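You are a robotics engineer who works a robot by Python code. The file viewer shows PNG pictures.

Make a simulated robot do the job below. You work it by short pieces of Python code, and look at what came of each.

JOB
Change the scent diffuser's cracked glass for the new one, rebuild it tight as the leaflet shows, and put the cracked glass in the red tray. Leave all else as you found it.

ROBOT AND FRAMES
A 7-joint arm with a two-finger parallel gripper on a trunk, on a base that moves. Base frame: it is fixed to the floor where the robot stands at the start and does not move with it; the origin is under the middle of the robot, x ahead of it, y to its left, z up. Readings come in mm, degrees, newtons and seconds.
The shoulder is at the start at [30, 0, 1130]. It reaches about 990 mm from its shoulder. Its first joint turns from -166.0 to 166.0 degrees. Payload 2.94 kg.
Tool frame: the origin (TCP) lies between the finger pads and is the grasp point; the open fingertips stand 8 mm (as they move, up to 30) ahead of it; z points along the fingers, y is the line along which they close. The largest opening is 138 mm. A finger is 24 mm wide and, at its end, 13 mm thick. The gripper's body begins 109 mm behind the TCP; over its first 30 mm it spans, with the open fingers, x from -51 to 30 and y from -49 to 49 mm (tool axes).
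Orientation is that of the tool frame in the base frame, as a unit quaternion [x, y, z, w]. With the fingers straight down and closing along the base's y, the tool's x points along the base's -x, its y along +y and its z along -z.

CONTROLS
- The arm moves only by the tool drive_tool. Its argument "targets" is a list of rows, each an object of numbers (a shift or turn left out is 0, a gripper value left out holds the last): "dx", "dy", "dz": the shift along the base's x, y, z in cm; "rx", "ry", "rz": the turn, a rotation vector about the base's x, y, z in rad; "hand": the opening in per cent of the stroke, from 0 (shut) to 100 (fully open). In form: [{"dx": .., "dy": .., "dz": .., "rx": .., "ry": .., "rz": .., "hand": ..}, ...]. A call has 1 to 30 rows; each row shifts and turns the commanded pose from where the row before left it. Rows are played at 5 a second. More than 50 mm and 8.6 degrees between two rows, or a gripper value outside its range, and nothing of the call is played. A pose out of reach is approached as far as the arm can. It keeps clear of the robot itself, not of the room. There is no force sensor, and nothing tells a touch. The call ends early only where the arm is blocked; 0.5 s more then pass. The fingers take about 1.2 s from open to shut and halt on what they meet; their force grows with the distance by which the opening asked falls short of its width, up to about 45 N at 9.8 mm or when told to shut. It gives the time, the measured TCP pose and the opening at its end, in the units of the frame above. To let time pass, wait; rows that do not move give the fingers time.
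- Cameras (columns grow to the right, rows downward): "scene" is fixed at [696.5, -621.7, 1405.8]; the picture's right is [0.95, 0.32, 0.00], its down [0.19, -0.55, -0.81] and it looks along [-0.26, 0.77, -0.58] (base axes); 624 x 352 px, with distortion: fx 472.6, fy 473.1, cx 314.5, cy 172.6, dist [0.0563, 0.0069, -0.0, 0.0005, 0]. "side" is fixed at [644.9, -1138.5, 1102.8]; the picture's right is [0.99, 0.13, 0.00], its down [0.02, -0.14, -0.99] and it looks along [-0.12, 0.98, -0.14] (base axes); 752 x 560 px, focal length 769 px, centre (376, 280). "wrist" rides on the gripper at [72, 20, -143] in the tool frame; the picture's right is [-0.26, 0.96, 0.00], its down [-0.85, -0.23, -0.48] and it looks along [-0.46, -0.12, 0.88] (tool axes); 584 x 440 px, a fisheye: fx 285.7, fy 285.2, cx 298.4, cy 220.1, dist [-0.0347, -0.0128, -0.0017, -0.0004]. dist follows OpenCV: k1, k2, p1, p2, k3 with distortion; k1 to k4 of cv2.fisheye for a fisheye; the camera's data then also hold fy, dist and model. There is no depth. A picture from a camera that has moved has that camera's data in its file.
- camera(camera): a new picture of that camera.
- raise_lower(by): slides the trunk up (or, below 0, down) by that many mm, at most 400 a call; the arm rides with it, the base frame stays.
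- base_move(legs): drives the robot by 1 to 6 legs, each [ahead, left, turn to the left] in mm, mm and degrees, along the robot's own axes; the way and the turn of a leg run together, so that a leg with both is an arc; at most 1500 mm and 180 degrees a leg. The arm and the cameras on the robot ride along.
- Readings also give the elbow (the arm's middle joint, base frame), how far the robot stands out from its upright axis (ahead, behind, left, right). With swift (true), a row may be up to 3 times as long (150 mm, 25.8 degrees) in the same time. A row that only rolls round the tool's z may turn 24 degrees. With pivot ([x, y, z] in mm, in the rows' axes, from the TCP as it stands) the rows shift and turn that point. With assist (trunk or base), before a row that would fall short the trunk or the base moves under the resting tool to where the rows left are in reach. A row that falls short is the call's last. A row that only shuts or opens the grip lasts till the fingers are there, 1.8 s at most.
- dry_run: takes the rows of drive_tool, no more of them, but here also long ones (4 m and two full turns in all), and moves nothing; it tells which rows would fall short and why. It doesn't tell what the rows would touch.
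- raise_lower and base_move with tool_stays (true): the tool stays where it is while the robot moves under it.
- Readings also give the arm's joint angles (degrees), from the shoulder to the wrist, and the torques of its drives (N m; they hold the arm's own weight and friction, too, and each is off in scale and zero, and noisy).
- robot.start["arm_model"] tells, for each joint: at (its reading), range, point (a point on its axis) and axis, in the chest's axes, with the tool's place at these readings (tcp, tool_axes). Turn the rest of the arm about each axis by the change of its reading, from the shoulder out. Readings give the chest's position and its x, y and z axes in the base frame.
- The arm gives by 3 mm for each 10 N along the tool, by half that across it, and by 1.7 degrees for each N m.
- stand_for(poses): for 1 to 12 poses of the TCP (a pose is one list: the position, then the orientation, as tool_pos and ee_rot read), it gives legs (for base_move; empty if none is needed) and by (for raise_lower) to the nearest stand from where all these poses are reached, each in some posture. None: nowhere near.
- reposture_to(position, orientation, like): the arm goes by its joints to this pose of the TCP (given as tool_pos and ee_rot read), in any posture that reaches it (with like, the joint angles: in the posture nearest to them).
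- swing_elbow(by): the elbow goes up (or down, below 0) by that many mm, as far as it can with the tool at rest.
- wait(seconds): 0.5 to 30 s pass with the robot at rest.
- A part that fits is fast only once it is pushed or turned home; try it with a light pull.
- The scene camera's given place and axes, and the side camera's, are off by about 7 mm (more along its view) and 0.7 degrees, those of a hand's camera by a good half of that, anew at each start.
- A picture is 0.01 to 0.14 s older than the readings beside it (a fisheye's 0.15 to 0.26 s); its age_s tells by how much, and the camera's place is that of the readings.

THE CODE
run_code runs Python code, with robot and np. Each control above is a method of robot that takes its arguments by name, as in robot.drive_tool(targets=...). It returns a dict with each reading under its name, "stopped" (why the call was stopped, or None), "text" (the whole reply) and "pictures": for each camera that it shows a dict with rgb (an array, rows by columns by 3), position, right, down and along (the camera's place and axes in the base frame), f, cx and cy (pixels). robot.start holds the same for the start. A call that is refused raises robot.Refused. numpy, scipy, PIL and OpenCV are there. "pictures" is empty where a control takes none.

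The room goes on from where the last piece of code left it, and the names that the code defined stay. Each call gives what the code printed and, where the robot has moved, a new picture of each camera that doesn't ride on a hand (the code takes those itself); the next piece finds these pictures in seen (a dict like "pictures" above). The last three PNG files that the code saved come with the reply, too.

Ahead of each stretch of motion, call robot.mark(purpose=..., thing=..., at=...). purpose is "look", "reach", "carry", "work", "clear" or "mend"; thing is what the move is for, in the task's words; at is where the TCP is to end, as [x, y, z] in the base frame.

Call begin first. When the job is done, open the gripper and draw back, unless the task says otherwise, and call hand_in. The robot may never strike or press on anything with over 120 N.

Request:
begin()

```text
The code runs in /workdir/runs/start0.
t: 0.0
tool_pos: [278.8, -217.5, 1045.0]
ee_rot: [0.0, 1.0, 0.0, 0.0]
finger_gap: 137.8
joint angles: [38.1, -1.4, -3.0, 126.7, -0.1, 54.7, -41.1]
joint torques: [-0.15, -9.42, 0.21, -5.3, 0.09, 0.07, -0.01]
elbow: [48.6, -14.9, 1492.0]
trunk travel left (down, up): [-350.0, 104.0]
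robot x, y, heading: [3.2, -3.6, 0.2]
stands out: [331.0, 283.0, 283.0, 311.0]
chest position: [-0.3, 0.2, 1128.9]
chest axes: [[1.0, 0.0, 0.0], [0.0, 1.0, 0.0], [0.0, 0.0, 1.0]]
at 0 s; pictures: scene, side
```

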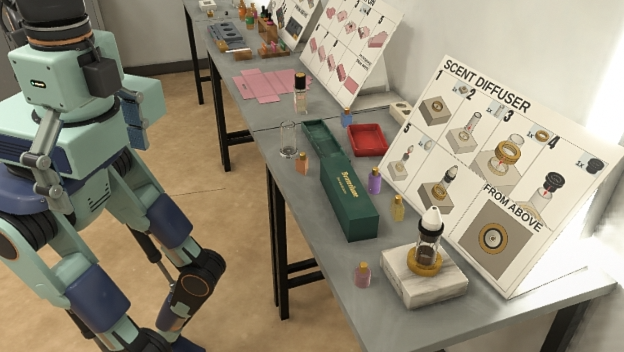

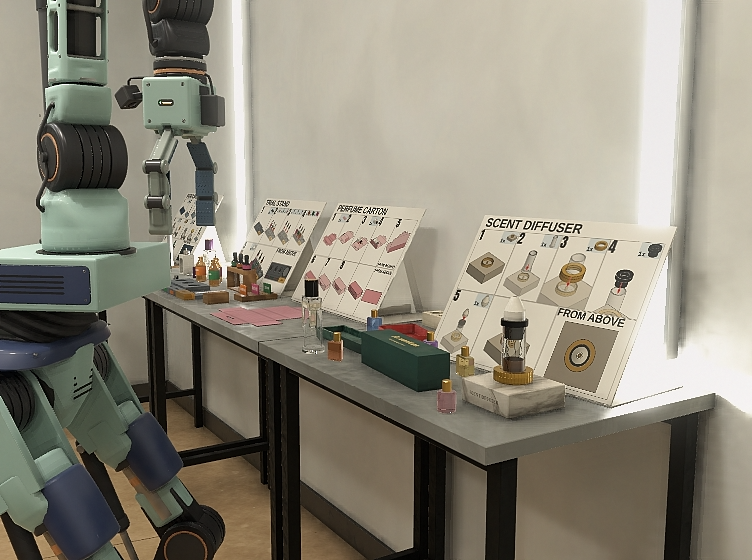

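```python
from PIL import Image
import cv2, json
print(robot.start.keys())
print(robot.start['arm_model'])
for k,p in robot.start['pictures'].items():
    print(k,{a:b for a,b in p.items() if a!='rgb'})
def save(rgb,name,box=None,s=1):
    im=Image.fromarray(rgb)
    if box: im=im.crop(box)
    im=im.resize((int(im.width*s),int(im.height*s)),Image.LANCZOS)
    im.save(name)
P=robot.start['pictures']
save(P['scene']['rgb'],'a.png',(370,40,624,320),4)
save(P['side']['rgb'],'b.png',(420,200,690,440),4.5)
w=robot.camera(camera='wrist')
print(w['text'])
save(w['pictures']['wrist']['rgb'],'c.png',None,2)
```

```text
dict_keys(['stopped', 'text', 't', 'tool_pos', 'ee_rot', 'finger_gap', 'joint angles', 'joint torques', 'elbow', 'trunk travel left (down, up)', 'robot x, y, heading', 'stands out', 'chest position', 'chest axes', 'pictures', 'arm_model'])
{'at': [38.1, -1.41, -3.04, 126.73, -0.11, 54.68, -41.07], 'range': [[-164.0, 164.0], [-84.0, 118.0], [-147.0, 147.0], [2.0, 147.0], [-164.0, 164.0], [-115.0, 115.0], [-172.0, 172.0]], 'point': [[30.0, 0.0, -140.0], [30.0, 0.0, 0.0], [27.9, 1.6, 108.0], [48.8, -17.1, 360.7], [132.5, -90.1, 323.9], [278.9, -217.8, 186.3], [278.9, -217.8, 116.3]], 'axis': [[0.0, 0.0, -1.0], [0.617, 0.787, 0.0], [-0.0193, 0.0151, 0.9997], [0.6579, 0.7531, 0.0013], [0.6149, -0.5362, -0.5782], [0.6571, 0.7538, -0.0002], [-0.0002, -0.0001, -1.0]], 'slides': [False, False, False, False, False, False, False], 'tcp': [278.8, -217.8, -85.7], 'tool_axes': [[-1.0, 0.0002, 0.0002], [0.0002, 1.0, -0.0001], [-0.0002, -0.0001, -1.0]]}
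scene {'position': array([ 696.5, -621.7, 1405.8]), 'right': array([0.9473, 0.3203, 0.    ]), 'down': array([ 0.1868, -0.5527, -0.8122]), 'along': array([-0.2601,  0.7694, -0.5834]), 'f': 472.6, 'cx': 314.5, 'cy': 172.6, 'fy': 473.1, 'dist': array([ 0.0563,  0.0069, -0.    ,  0.0005,  0.    ]), 'model': 'radial', 'age_s': 0.085}
wrist {'position': array([ 207.2, -198.9, 1186.6]), 'right': array([0.2626, 0.9649, 0.0012]), 'down': array([ 0.8484, -0.2315,  0.476 ]), 'along': array([ 0.4596, -0.1239, -0.8795]), 'f': 285.7, 'cx': 298.4, 'cy': 220.1, 'fy': 285.2, 'dist': array([-0.0347, -0.0128, -0.0017, -0.0004]), 'model': 'fisheye', 'age_s': 0.211}
side {'position': array([  644.9, -1138.5,  1102.8]), 'right': array([0.9921, 0.1255, 0.    ]), 'down': array([ 0.0176, -0.1391, -0.9901]), 'along': array([-0.1242,  0.9823, -0.1402]), 'f': 769.3, 'cx': 376.0, 'cy': 280.0, 'age_s': 0.11}
taken
at 0 s; pictures: a.png, b.png, c.png
```

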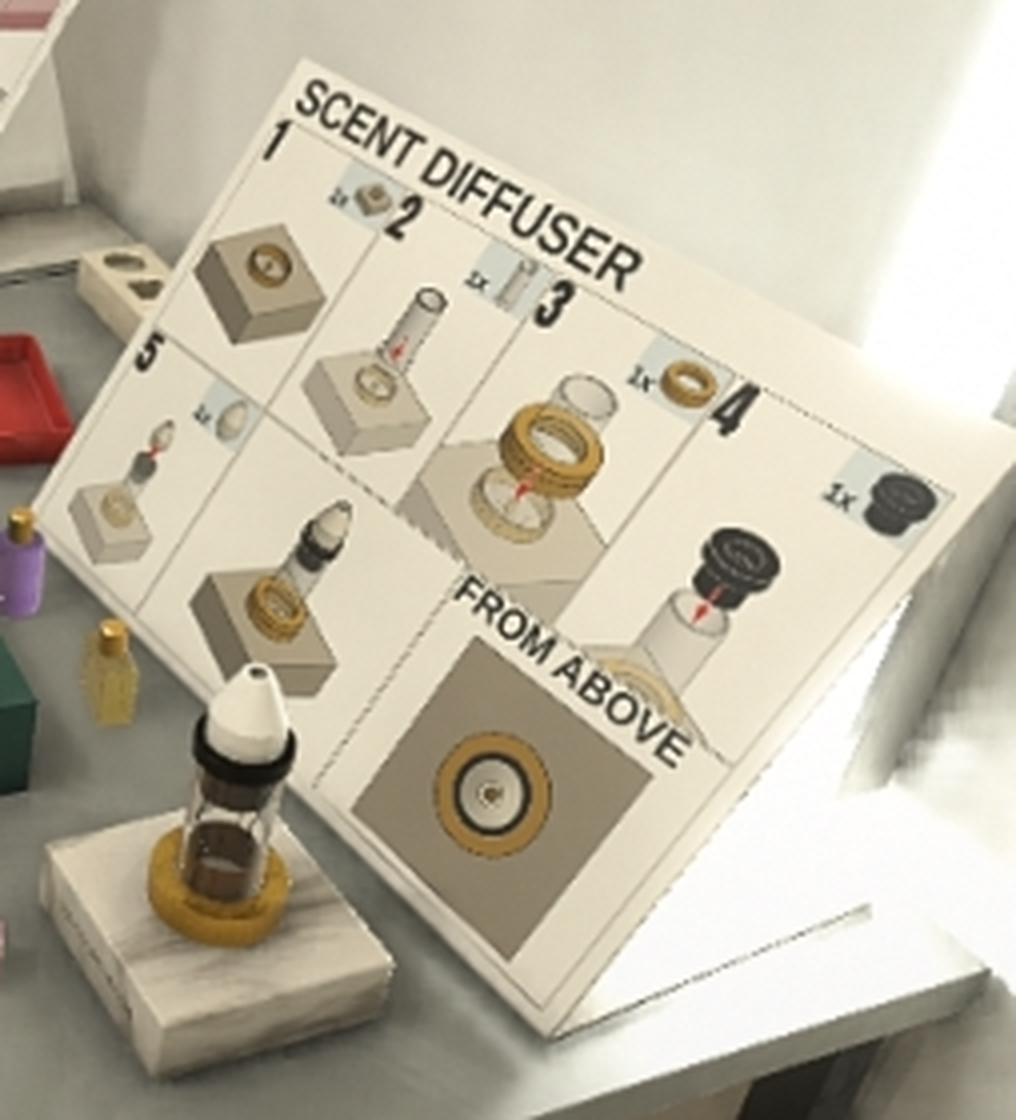

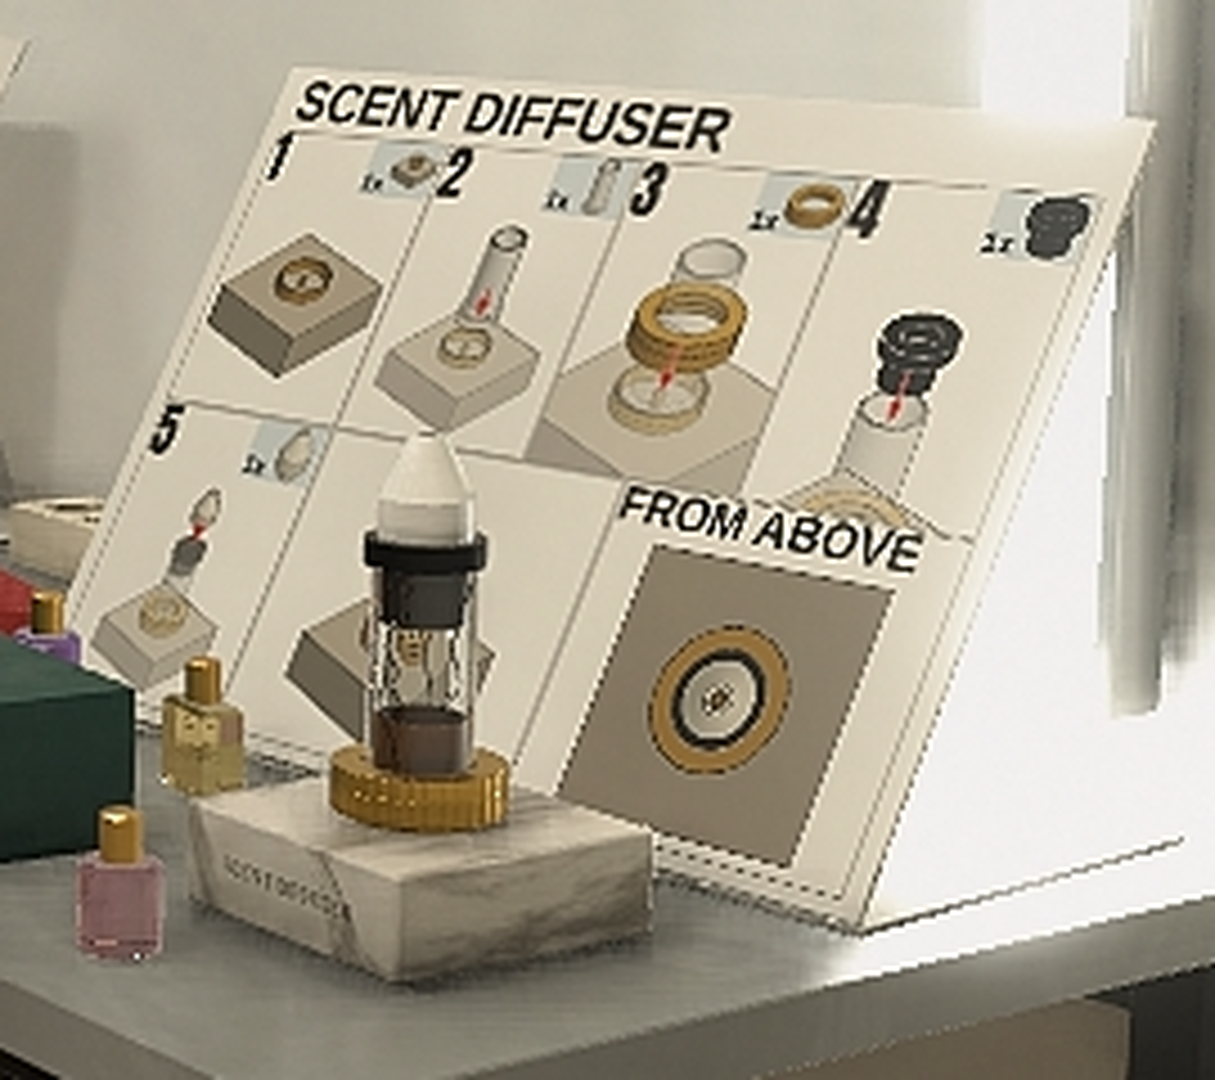

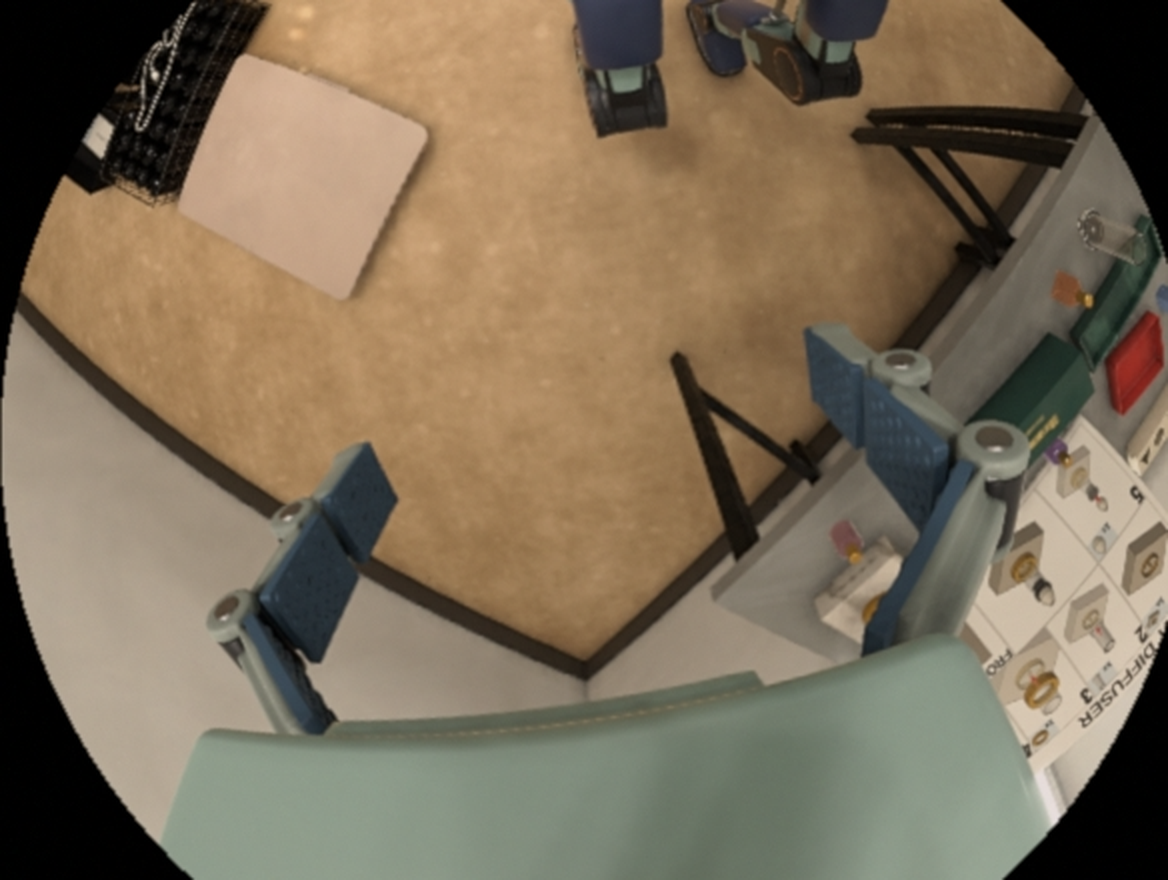

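```python
save(P['scene']['rgb'],'a.png',(250,70,430,260),6)
save(P['side']['rgb'],'b.png',(280,260,480,430),6)
save(w['pictures']['wrist']['rgb'],'c.png',(474,60,584,260),6)
from scipy.spatial.transform import Rotation as Rot
from scipy.optimize import least_squares
def K_(c): return np.array([[c['f'],0,c['cx']],[0,c.get('fy',c['f']),c['cy']],[0,0,1.]])
def Rc(c): return np.array([c['right'],c['down'],c['along']],float)
def ray(c,u,v):
    pt=np.array([[[u,v]]],float)
    if c.get('model')=='fisheye':
        xy=cv2.fisheye.undistortPoints(pt,K_(c),np.array(c['dist'],float)).ravel()
    elif 'dist' in c:
        xy=cv2.undistortPoints(pt,K_(c),np.array(c['dist'],float)).ravel()
    else: xy=np.array([(u-c['cx'])/c['f'],(v-c['cy'])/c['f']])
    d=Rc(c).T@np.array([xy[0],xy[1],1.]); return d/np.linalg.norm(d)
def proj(c,X):
    X=np.atleast_2d(np.array(X,float)); q=(X-c['position'])@Rc(c).T
    if c.get('model')=='fisheye':
        r=np.hypot(q[:,0],q[:,1]); th=np.arctan2(r,q[:,2]); k=c['dist']
        td=th*(1+k[0]*th**2+k[1]*th**4+k[2]*th**6+k[3]*th**8)
        s=td/np.maximum(r,1e-9)
        return np.c_[c['f']*q[:,0]*s+c['cx'],c['fy']*q[:,1]*s+c['cy']]
    x=q[:,0]/q[:,2];y=q[:,1]/q[:,2]
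    if 'dist' in c:
        k1,k2,p1,p2,k3=c['dist']; r2=x*x+y*y; f=1+k1*r2+k2*r2**2+k3*r2**3
        x,y=x*f+2*p1*x*y+p2*(r2+2*x*x),y*f+p1*(r2+2*y*y)+2*p2*x*y
    return np.c_[c['f']*x+c['cx'],c.get('fy',c['f'])*y+c['cy']]
def tri(obs):
    A=np.zeros((3,3));b=np.zeros(3)
    for c,u,v in obs:
        d=ray(c,u,v);M=np.eye(3)-np.outer(d,d);A+=M;b+=M@c['position']
    X=np.linalg.solve(A,b)
    return X,[np.round(proj(c,X)[0]-[u,v],1) for c,u,v in obs]
def onz(c,u,v,z):
    d=ray(c,u,v);return c['position']+d*(z-c['position'][2])/d[2]
np.set_printoptions(precision=1,suppress=True)
sc,sd=P['scene'],P['side']; W0=w['pictures']['wrist']
def S(x,y): return (sc,370+x/4-.5,40+y/4-.5)
def D(x,y): return (sd,420+x/4.5-.5,200+y/4.5-.5)
print('tip',tri([S(257,670),D(428,432)]))
print('base top near',tri([S(148,1028),D(398,878)]))
print('base bot near',tri([S(160,1078),D(398,982)]))
print('base top left',tri([S(45,845),D(190,802)]))
print('base top right',tri([S(393,962),D(652,830)]))
print('leaflet TL',tri([S(303,58),D(293,68)]))
print('leaflet BR',tri([S(553,1037),D(862,932)]))
print('yellow cap',tri([S(112,626),D(203,660)]))
print('purple cap',tri([S(22,512),D(47,593)]))
```

```text
tip (array([698.2, -16.3, 924.4]), [array([5.2, 1.7]), array([-5.6, -0.8])])
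base top near (array([685.6, -99.6, 800.1]), [array([6.5, 2.6]), array([-7.8, -1.3])])
base bot near (array([690. , -92. , 764.2]), [array([4.4, 1.7]), array([-5.3, -0.8])])
base top left (array([623.1, -10.4, 797.7]), [array([4.7, 1.8]), array([-5.7, -1.2])])
base top right (array([772.5, -28.6, 797.3]), [array([4.7, 1.6]), array([-5.3, -0.4])])
leaflet TL (array([ 658. ,  379.3, 1020.3]), [array([4. , 1.2]), array([-4.3, -0.9])])
leaflet BR (array([842.4, -12.9, 760.7]), [array([4.8, 1.6]), array([-5.3, -0.2])])
yellow cap (array([625. , 134.8, 813.1]), [array([4.4, 1.6]), array([-5.3, -1.1])])
purple cap (array([563. , 202.9, 823.2]), [array([4. , 1.6]), array([-4.9, -1.3])])
at 0 s; pictures: a.png, b.png, c.png
```

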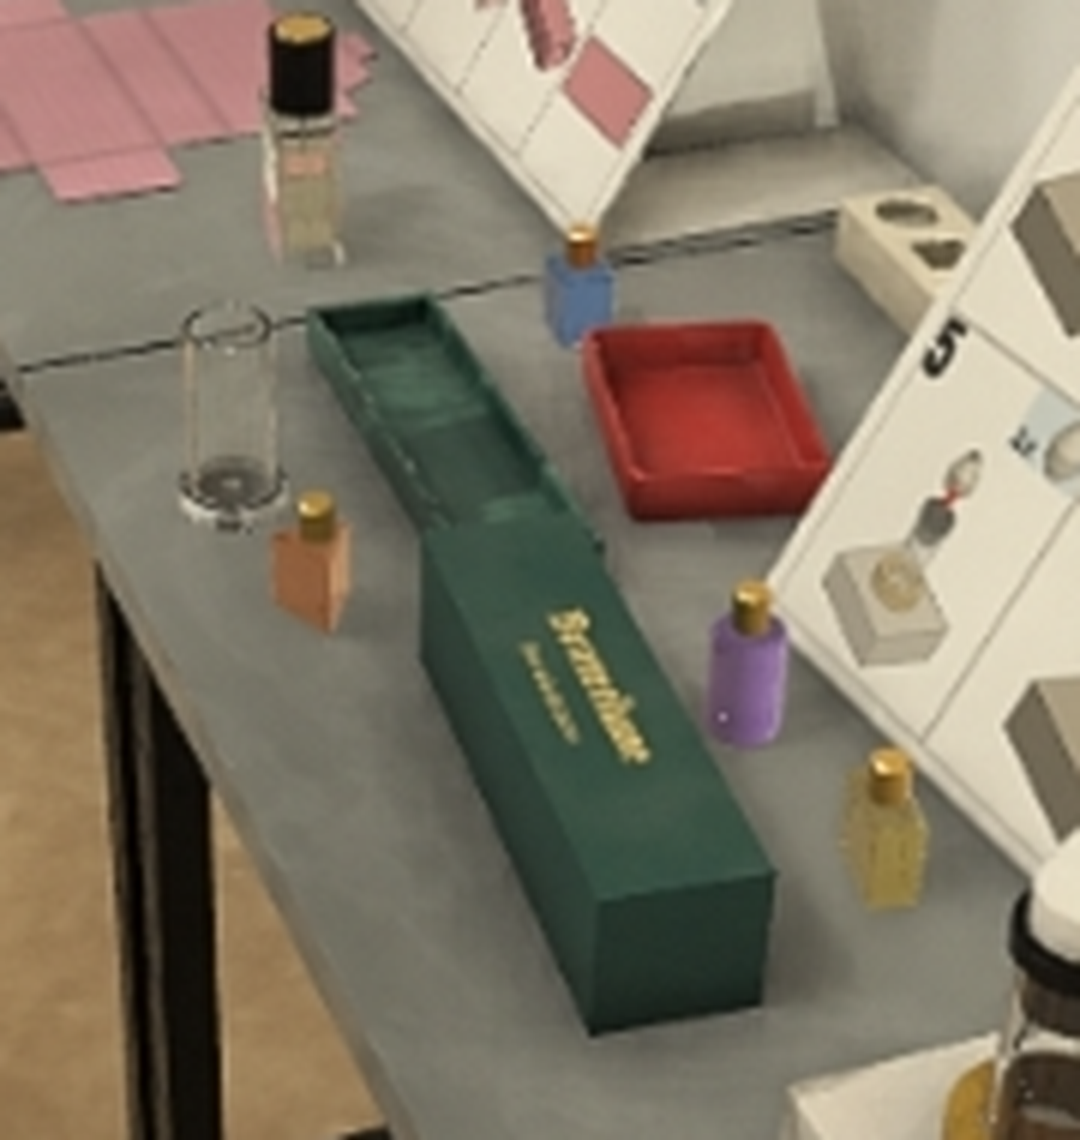

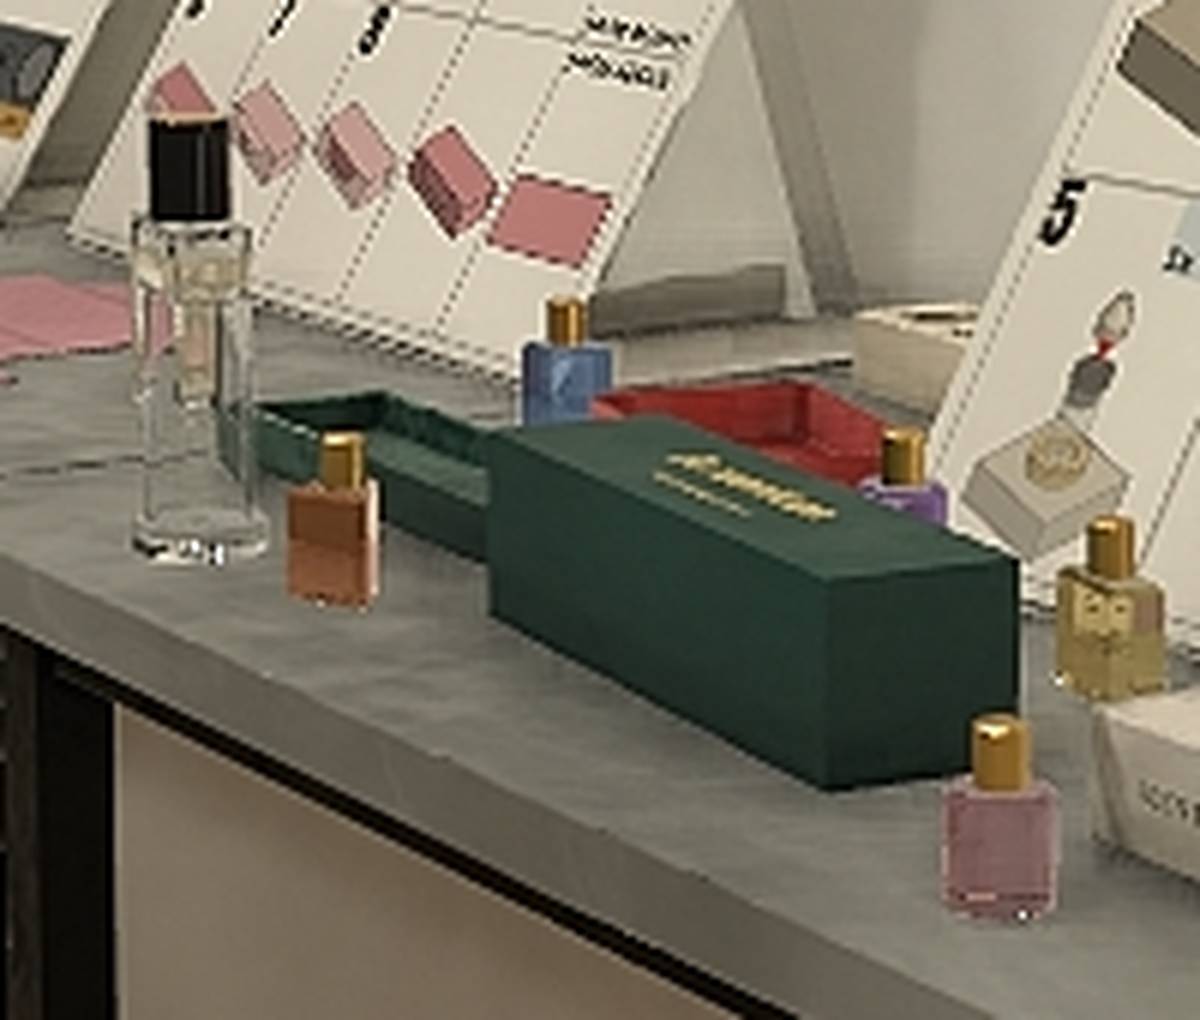

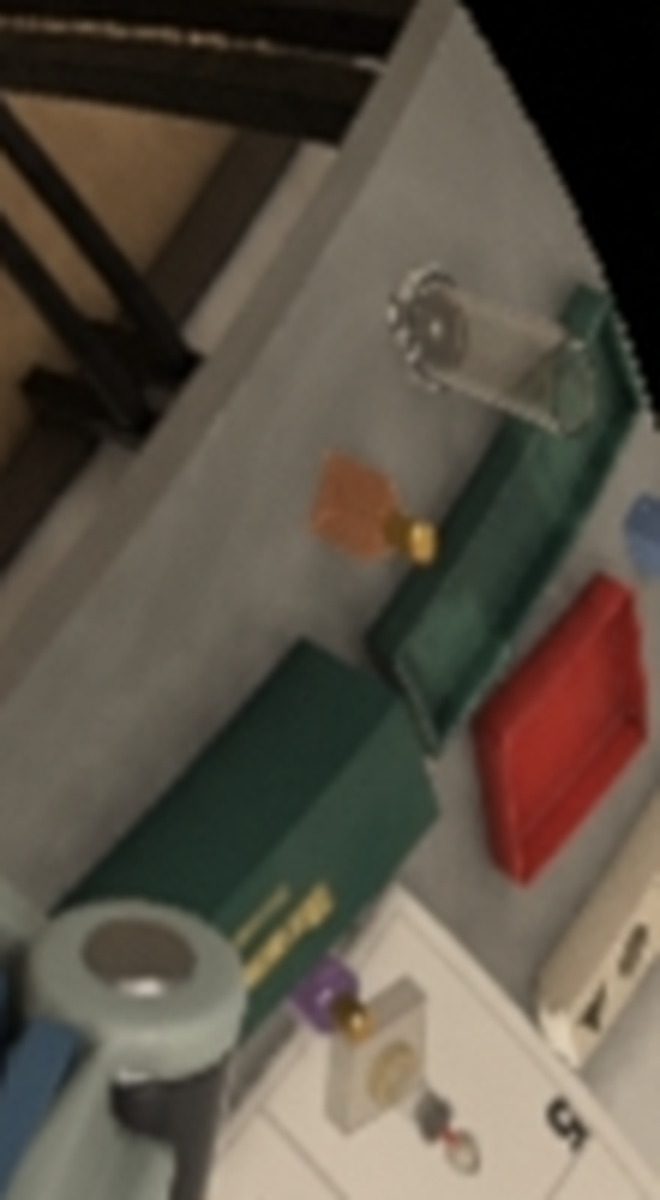

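```python
save(P['scene']['rgb'],'a.png',(340,190,480,320),8)
save(P['side']['rgb'],'b.png',(455,285,575,425),8)
save(P['side']['rgb'],'c.png',(100,40,260,250),5)
def S2(x,y): return (sc,250+x/6-.5,70+y/6-.5)
def D2(x,y): return (sd,280+x/6-.5,260+y/6-.5)
def W2(x,y): return (W0,474+x/6-.5,60+y/6-.5)
def W1(x,y): return (W0,x/2-.5,y/2-.5)
print('orange cap',tri([S2(316,502),D2(343,437),W2(428,543)]))
print('newglass bottom',tri([S2(233,497),D2(200,540),W2(430,325)]))
print('box near bottom',tri([S2(590,1036),D2(830,790)]))
print('box far bottom',tri([S2(421,660),D2(490,615),W2(303,640)]))
print('tray',[onz(*S2(*p),785) for p in [(585,330),(765,322),(832,462),(630,475)]])
print('edge',[onz(*S2(*p),762) for p in [(20,372),(400,1130)]])
print('edge',[onz(sc,*p,762) for p in [(617,282),(500,317)]], onz(sd,486,447,762),onz(sd,715,394,762))
```

```text
orange cap (array([385.4, 238.8, 806.1]), [array([ 4.1, -0.8]), array([-6.3,  0.3]), array([-0.8,  1.4])])
newglass bottom (array([326.3, 299. , 758.2]), [array([ 3.9, -0.5]), array([-6.4,  0.1]), array([-0.6,  1.6])])
box near bottom (array([554.6,  24.5, 764.9]), [array([4.5, 1.9]), array([-5.7, -1.5])])
box far bottom (array([434.6, 219.4, 755.8]), [array([ 4. , -0.8]), array([-6. ,  0.4]), array([-0.9,  1.1])])
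tray [array([431.3, 428.7, 785. ]), array([504.1, 460.5, 785. ]), array([554.8, 357.5, 785. ]), array([479.7, 322. , 785. ])]
edge [array([194.7, 351.8, 762. ]), array([499.5, -29.4, 762. ])]
edge [array([1009.3,   87.8,  762. ]), array([822.9, -56.3, 762. ])] [ 665.5 -207.6  762. ] [1019.8   69.5  762. ]
at 0 s; pictures: a.png, b.png, c.png
```

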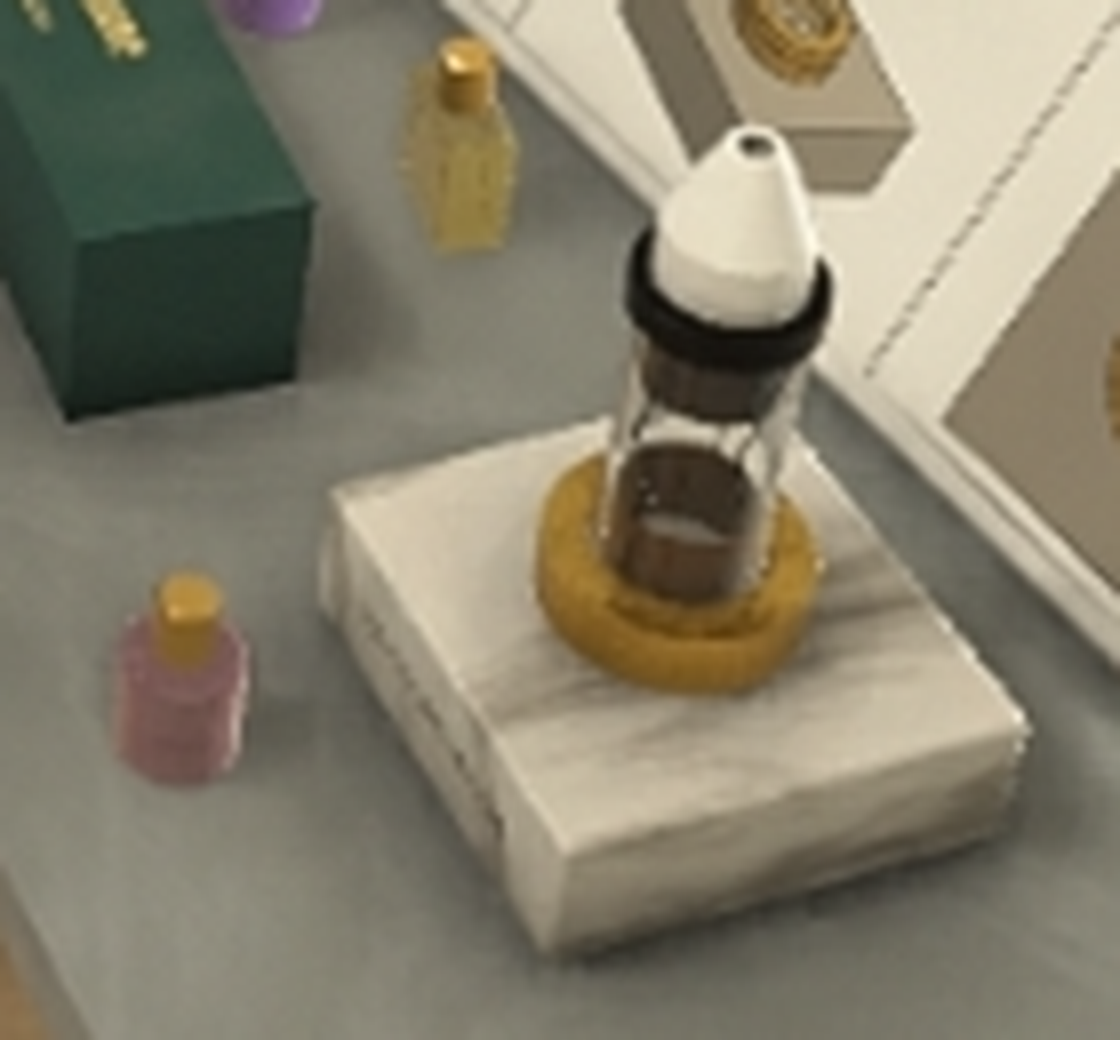

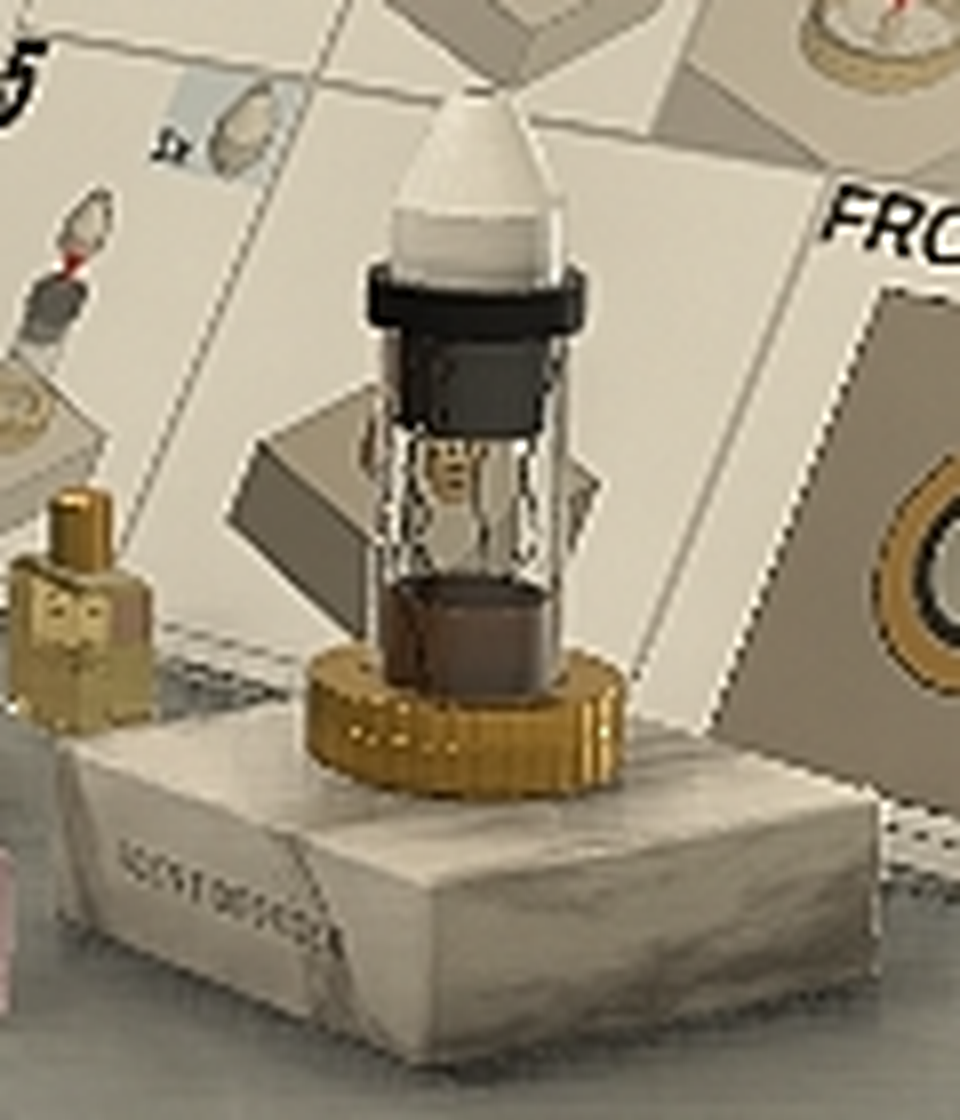

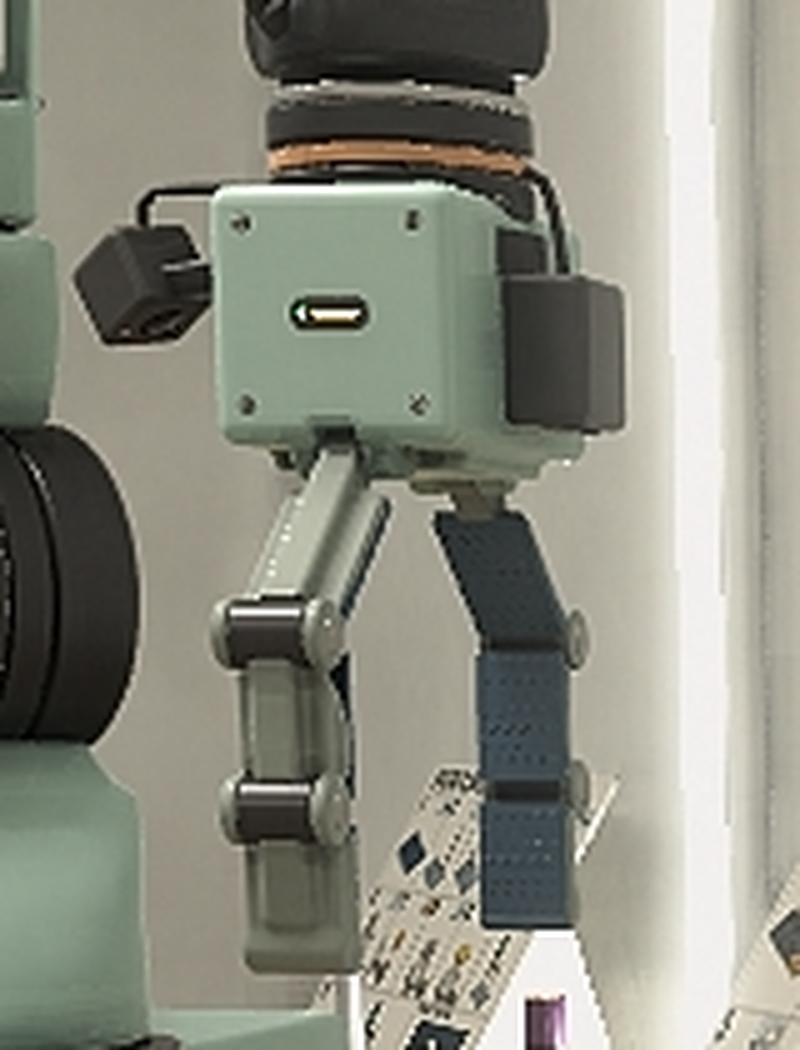

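```python
save(W0['rgb'],'a.png',(90,190,220,380),6)
save(W0['rgb'],'b.png',(380,140,584,390),5)
save(P['scene']['rgb'],'c.png',(0,60,130,230),6)
print({k:v for k,v in w.items() if k not in('pictures','text')})
print(repr(robot.start['tool_pos']),repr(robot.start['ee_rot']))
```

```text
{'stopped': None, 'taken': ''}
[278.8, -217.5, 1045.0] [0.0, 1.0, 0.0, 0.0]
at 0 s; pictures: a.png, b.png, c.png
```

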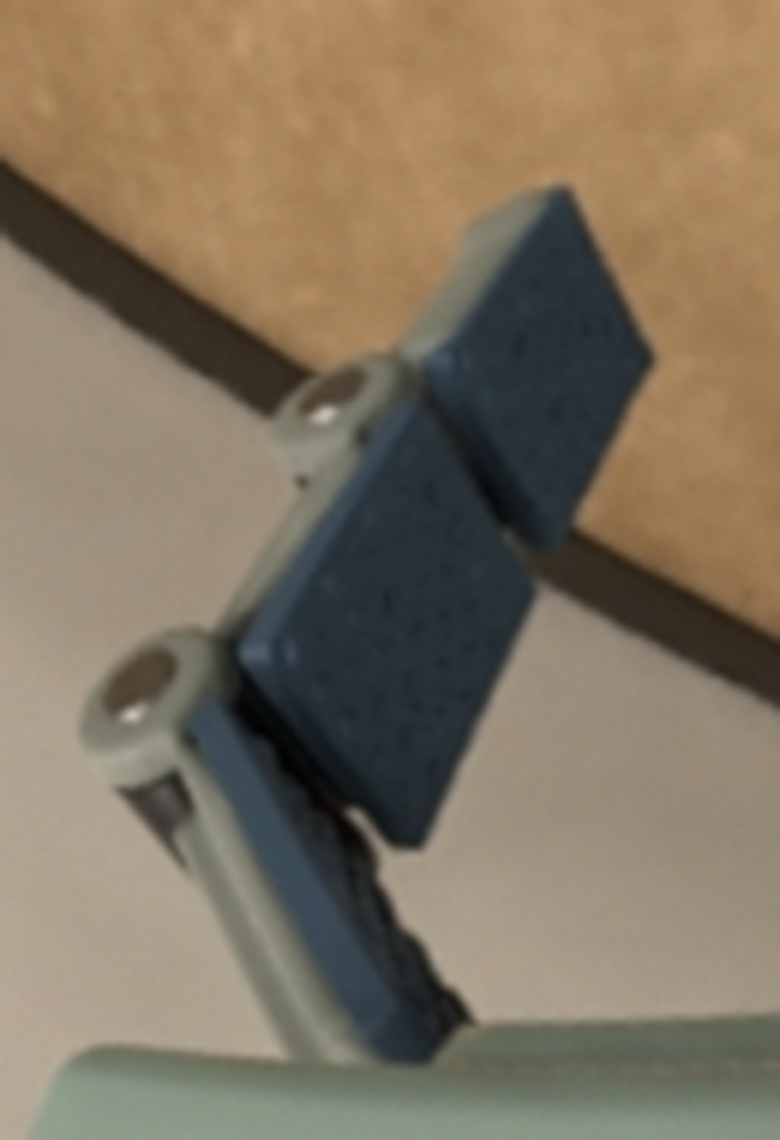

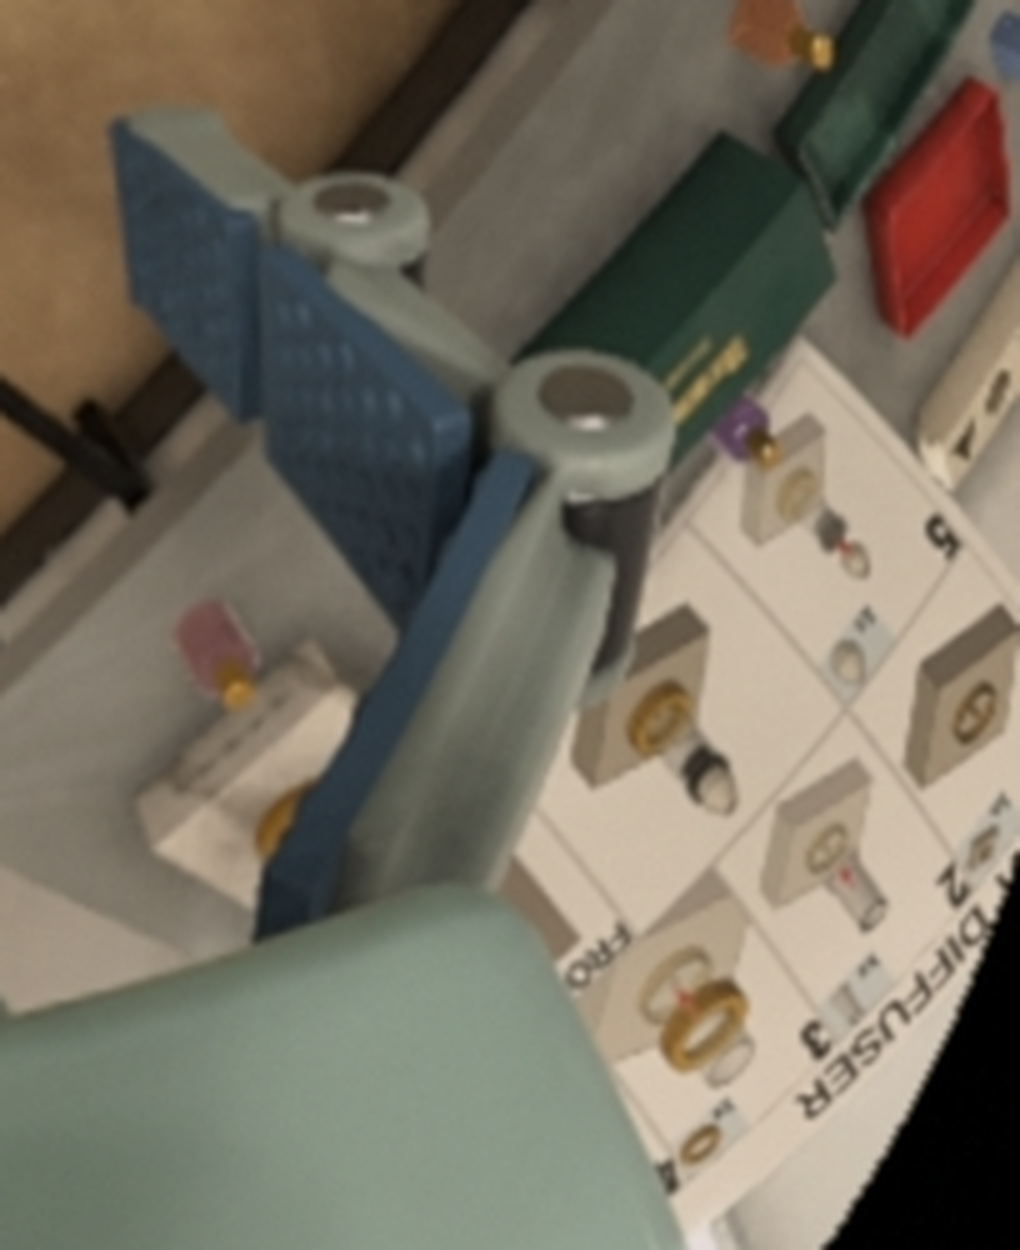

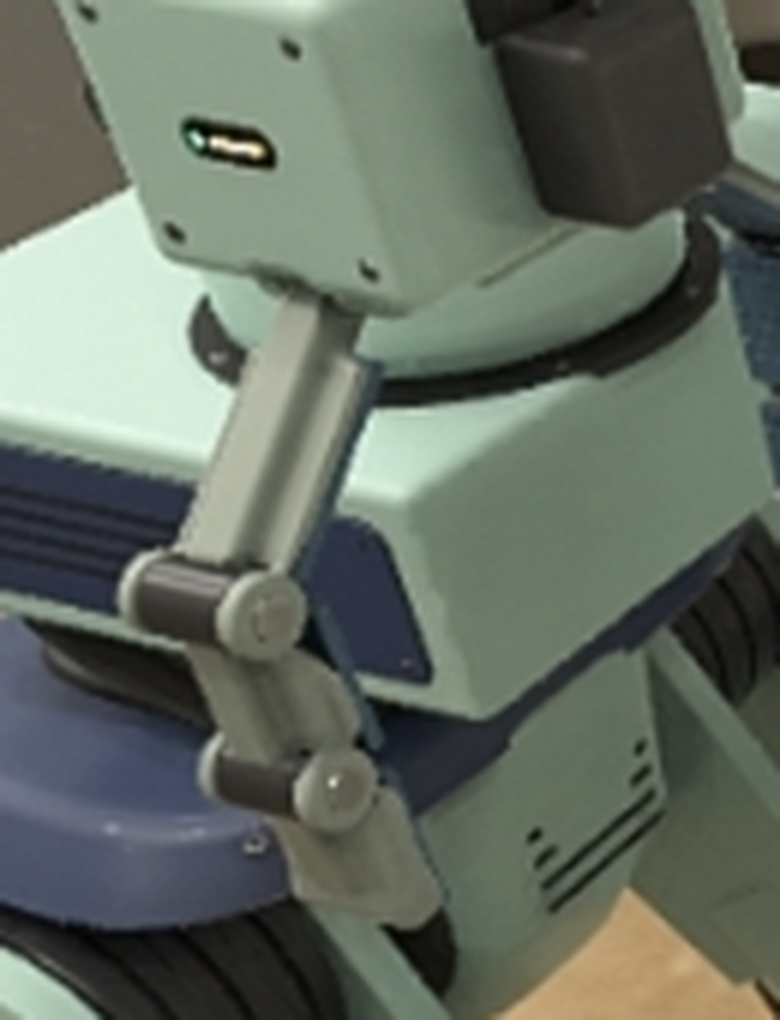

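```python
def crop(c,x0,y0,s): return lambda x,y:(x0+x/s-.5,y0+y/s-.5)
OBS=[]  # (camname, pointname,u,v)
CAM={'scene':sc,'side':sd,'w0':W0}
POSE={'w0':(np.array(robot.start['tool_pos']),Rot.from_quat(robot.start['ee_rot']))}
def add(cam,x0,y0,s,**pts):
    for n,(x,y) in pts.items(): OBS.append((cam,n,x0+x/s-.5,y0+y/s-.5))
add('scene',340,190,8,tip=(757,144),bTn=(567,853),bBn=(552,952),bTl=(336,494),bTr=(1026,722),yel=(467,55),pink=(190,593),gBn=(68,421),gTn=(77,243),gTr=(314,204))
add('side',455,285,8,tip=(478,92),bTn=(432,884),bBn=(427,1065),bTl=(58,742),bTr=(880,796),yel=(82,493))
add('side',280,260,6,pink=(1001,722),gBn=(830,790),gTn=(828,580),gTr=(1019,560),ora=(343,437),pur=(903,432),blu=(567,301),gBf=(490,615),gTf=(489,433))
add('scene',250,70,6,ora=(316,502),pur=(751,592),blu=(582,233),gBf=(421,660),gTf=(424,535),lBL=(765,590))
add('scene',370,40,4,lTL=(303,58),lBR=(553,1037),l1=(287,120),l5=(165,335),lX=(254,409))
add('side',420,200,4.5,lTL=(293,68),lBR=(862,932),l1=(295,132),l5=(182,403),lX=(333,426))
add('w0',380,140,5,ora=(822,50),pur=(770,452),pink=(238,692),gBf=(722,133),lBL=(803,338),lX=(848,709),bTl=(357,698),bTn=(156,850),bBn=(136,803))
# tool-fixed known points (tool frame) seen at the start
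TOBS=[]
def addT(cam,pose,x0,y0,s,lst):
    for X,(x,y) in lst: TOBS.append((cam,pose,np.array(X,float),x0+x/s-.5,y0+y/s-.5))
addT('w0','w0',90,190,6,[((11.5,-68.9,8),(568,184)),((-11.5,-68.9,8),(658,360))])
addT('w0','w0',380,140,5,[((11.5,68.9,8),(109,122)),((-11.5,68.9,8),(132,300))])
addT('side','w0',100,40,5,[((11.5,68.9,8),(482,928)),((-11.5,68.9,8),(573,928)),((-12,-68.9,8),(359,971))])
addT('scene','w0',0,60,6,[((-11.5,-68.9,8),(450,903))])
def corr(c,d):
    c=dict(c);R=Rc(c); Rn=Rot.from_rotvec(np.radians(d[3:])).as_matrix()@R
    c['position']=np.array(c['position'])+R.T@d[:3]; c['right'],c['down'],c['along']=Rn; return c
for cam,pose,X,u,v in TOBS:
    p,R=POSE[pose]; print(cam,X,proj(CAM[cam],p+R.apply(X))[0]-[u,v])
CAL={'scene':np.zeros(6),'side':np.zeros(6),'w':np.zeros(6)}
SHOT={}
def cam(n):
    if n in('scene','side'): return corr(CAM[n],CAL[n])
    return corr(CAM[n],CAL['w']+SHOT.get(n,0))
PTS={}
def BA(verbose=True):
    names=sorted({o[1] for o in OBS if sum(q[1]==o[1] for q in OBS)>1})
    ws=[n for n in CAM if n[0]=='w' and any(o[0]==n for o in OBS)]
    x0=[CAL['scene'],CAL['side'],CAL['w']]+[SHOT.get(n,np.zeros(6)) for n in ws]
    for n in names: x0.append(tri([(cam(c),u,v) for c,m,u,v in OBS if m==n])[0])
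    x0=np.concatenate(x0); o=18+6*len(ws)
    def res(x):
        C={'scene':corr(CAM['scene'],x[:6]),'side':corr(CAM['side'],x[6:12])}
        for i,n in enumerate(ws): C[n]=corr(CAM[n],x[12:18]+x[18+6*i:24+6*i])
        X={n:x[o+3*i:o+3*i+3] for i,n in enumerate(names)}
        r=[x[:6]/[5,5,8,.5,.5,.5],x[6:12]/[5,5,8,.5,.5,.5],x[12:18]/[3,3,4,.3,.3,.3]]
        for i in range(len(ws)): r.append(x[18+6*i:24+6*i]/[.6,.6,.6,.08,.08,.08])
        for c,n,u,v in OBS:
            if n in X: r.append((proj(C[c],X[n])[0]-[u,v])/.5)
        for c,pose,Xt,u,v in TOBS:
            p,R=POSE[pose]
            cc=corr(CAM[c],x[12:18]) if c[0]=='w' else C[c]
            r.append((proj(cc,p+R.apply(Xt))[0]-[u,v])/1.0)
        for f in EXTRA: r.append(np.atleast_1d(f(X)))
        return np.concatenate(r)
    s=least_squares(res,x0,loss='soft_l1',f_scale=1.5)
    x=s.x; CAL['scene'],CAL['side'],CAL['w']=x[:6],x[6:12],x[12:18]
    for i,n in enumerate(ws): SHOT[n]=x[18+6*i:24+6*i]
    for i,n in enumerate(names): PTS[n]=x[o+3*i:o+3*i+3]
    if verbose:
        with np.printoptions(precision=2): print(CAL); print(SHOT)
        for n in names: print(n,PTS[n],[(c,np.round(proj(cam(c),PTS[n])[0]-[u,v],1).tolist()) for c,m,u,v in OBS if m==n])
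        for c,pose,X,u,v in TOBS:
            p,R=POSE[pose]; cc=corr(CAM[c],CAL['w']) if c[0]=='w' else cam(c); print(c,X,proj(cc,p+R.apply(X))[0]-[u,v])
EXTRA=[lambda X:np.array([X['bBn'][2]-X['gBn'][2],X['gBf'][2]-X['gBn'][2],X['lBR'][2]-X['gBn'][2],X['bTn'][2]-X['bTl'][2],X['bTn'][2]-X['bTr'][2],X['gTn'][2]-X['gTf'][2]])/1.0]
BA()
for tgt in [(698,-16,960),(698,-16,820),(326,299,850),(495,390,860)]:
    d=(np.array(tgt)-robot.start['tool_pos'])/10
    print(tgt,robot.dry_run(targets=[dict(dx=d[0],dy=d[1],dz=d[2])])['text'])
```

```text
w0 [ 11.5 -68.9   8. ] [ 4.9 -0. ]
w0 [-11.5 -68.9   8. ] [4.4 0.1]
w0 [11.5 68.9  8. ] [8.3 1. ]
w0 [-11.5  68.9   8. ] [7.4 0.4]
side [11.5 68.9  8. ] [-7.2 -4.3]
side [-11.5  68.9   8. ] [-8.8 -4.2]
side [-12.  -68.9   8. ] [-6.5 -5.2]
scene [-11.5 -68.9   8. ] [10.6 -5.7]
{'scene': array([ 8.33, -3.96,  6.41, -0.33, -0.02,  0.2 ]), 'side': array([-1.8 , -3.02,  3.37, -0.15,  0.47, -0.04]), 'w': array([ 3.3 ,  0.62, -2.09, -0.12, -0.26, -0.32])}
{'w0': array([ 0.02,  0.08, -0.03, -0.  , -0.01, -0.02])}
bBn [686.4 -74.8 764.4] [('scene', [0.2, 0.3]), ('side', [-0.0, -0.0]), ('w0', [0.1, -0.6])]
bTl [620.2   8.8 798.1] [('scene', [0.1, -0.7]), ('side', [0.4, -0.0]), ('w0', [-2.9, -1.9])]
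bTn [686.1 -76.1 797.6] [('scene', [0.3, -0.2]), ('side', [-0.4, -0.0]), ('w0', [-0.2, 0.4])]
bTr [770.1 -10.4 797.9] [('scene', [-0.1, -0.1]), ('side', [0.1, 0.2])]
blu [419.6 488.3 812.7] [('side', [0.2, 0.0]), ('scene', [-0.2, -0.1])]
gBf [432.2 224.2 763.1] [('side', [0.3, -0.3]), ('scene', [-0.0, -0.2]), ('w0', [-0.5, -0.2])]
gBn [549.7  45.4 763.4] [('scene', [0.2, 0.1]), ('side', [-0.2, -0.1])]
gTf [431.8 225.5 819.2] [('side', [0.2, -0.1]), ('scene', [-0.3, -0.0])]
gTn [548.9  46.5 819.4] [('scene', [0.2, -0.0]), ('side', [-0.1, 0.1])]
gTr [597.8  79.2 818.8] [('scene', [-0.1, -0.0]), ('side', [0.1, 0.0])]
l1 [652.4 380.2 997.3] [('scene', [0.4, 0.1]), ('side', [-0.4, -0.1])]
l5 [607.8 333.  884.5] [('scene', [-0.4, -0.1]), ('side', [0.3, 0.1])]
lBL [548.  303.9 767.1] [('scene', [-0.2, 0.7]), ('w0', [1.1, 0.2])]
lBR [840.    3.1 762.9] [('scene', [-0.2, 0.1]), ('side', [0.1, -0.3])]
lTL [ 652.5  402.8 1023.6] [('scene', [-0.2, -0.1]), ('side', [0.2, 0.0])]
lX [668.4 265.9 886.8] [('scene', [1.4, 0.1]), ('side', [-0.7, -0.2]), ('w0', [-0.3, -0.2])]
ora [382.9 243.2 812.6] [('side', [-0.0, 0.1]), ('scene', [-0.1, -0.0]), ('w0', [0.1, 0.1])]
pink [598.  -41.5 806.5] [('scene', [-0.2, 0.2]), ('side', [-0.2, 0.3]), ('w0', [0.8, 0.9])]
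pur [556.6 225.4 821.8] [('side', [-0.3, 0.4]), ('scene', [0.1, -0.1]), ('w0', [0.3, 0.5])]
tip [695.2  -0.3 925.8] [('scene', [-0.3, -0.1]), ('side', [0.3, 0.0])]
yel [620.9 154.7 813.4] [('scene', [0.0, 0.0]), ('side', [-0.0, -0.0])]
w0 [ 11.5 -68.9   8. ] [0.2 0.2]
w0 [-11.5 -68.9   8. ] [-0.3 -0.1]
w0 [11.5 68.9  8. ] [0.3 0.3]
w0 [-11.5  68.9   8. ] [-0.1 -0.5]
side [11.5 68.9  8. ] [ 0.1 -0. ]
side [-11.5  68.9   8. ] [-1.5  0.1]
side [-12.  -68.9   8. ] [ 1.  -0.6]
scene [-11.5 -68.9   8. ] [ 0.3 -0. ]
(698, -16, 960) every row is in reach
(698, -16, 820) every row is in reach
(326, 299, 850) every row is in reach
(495, 390, 860) every row is in reach
at 0 s; pictures: scene, side
```

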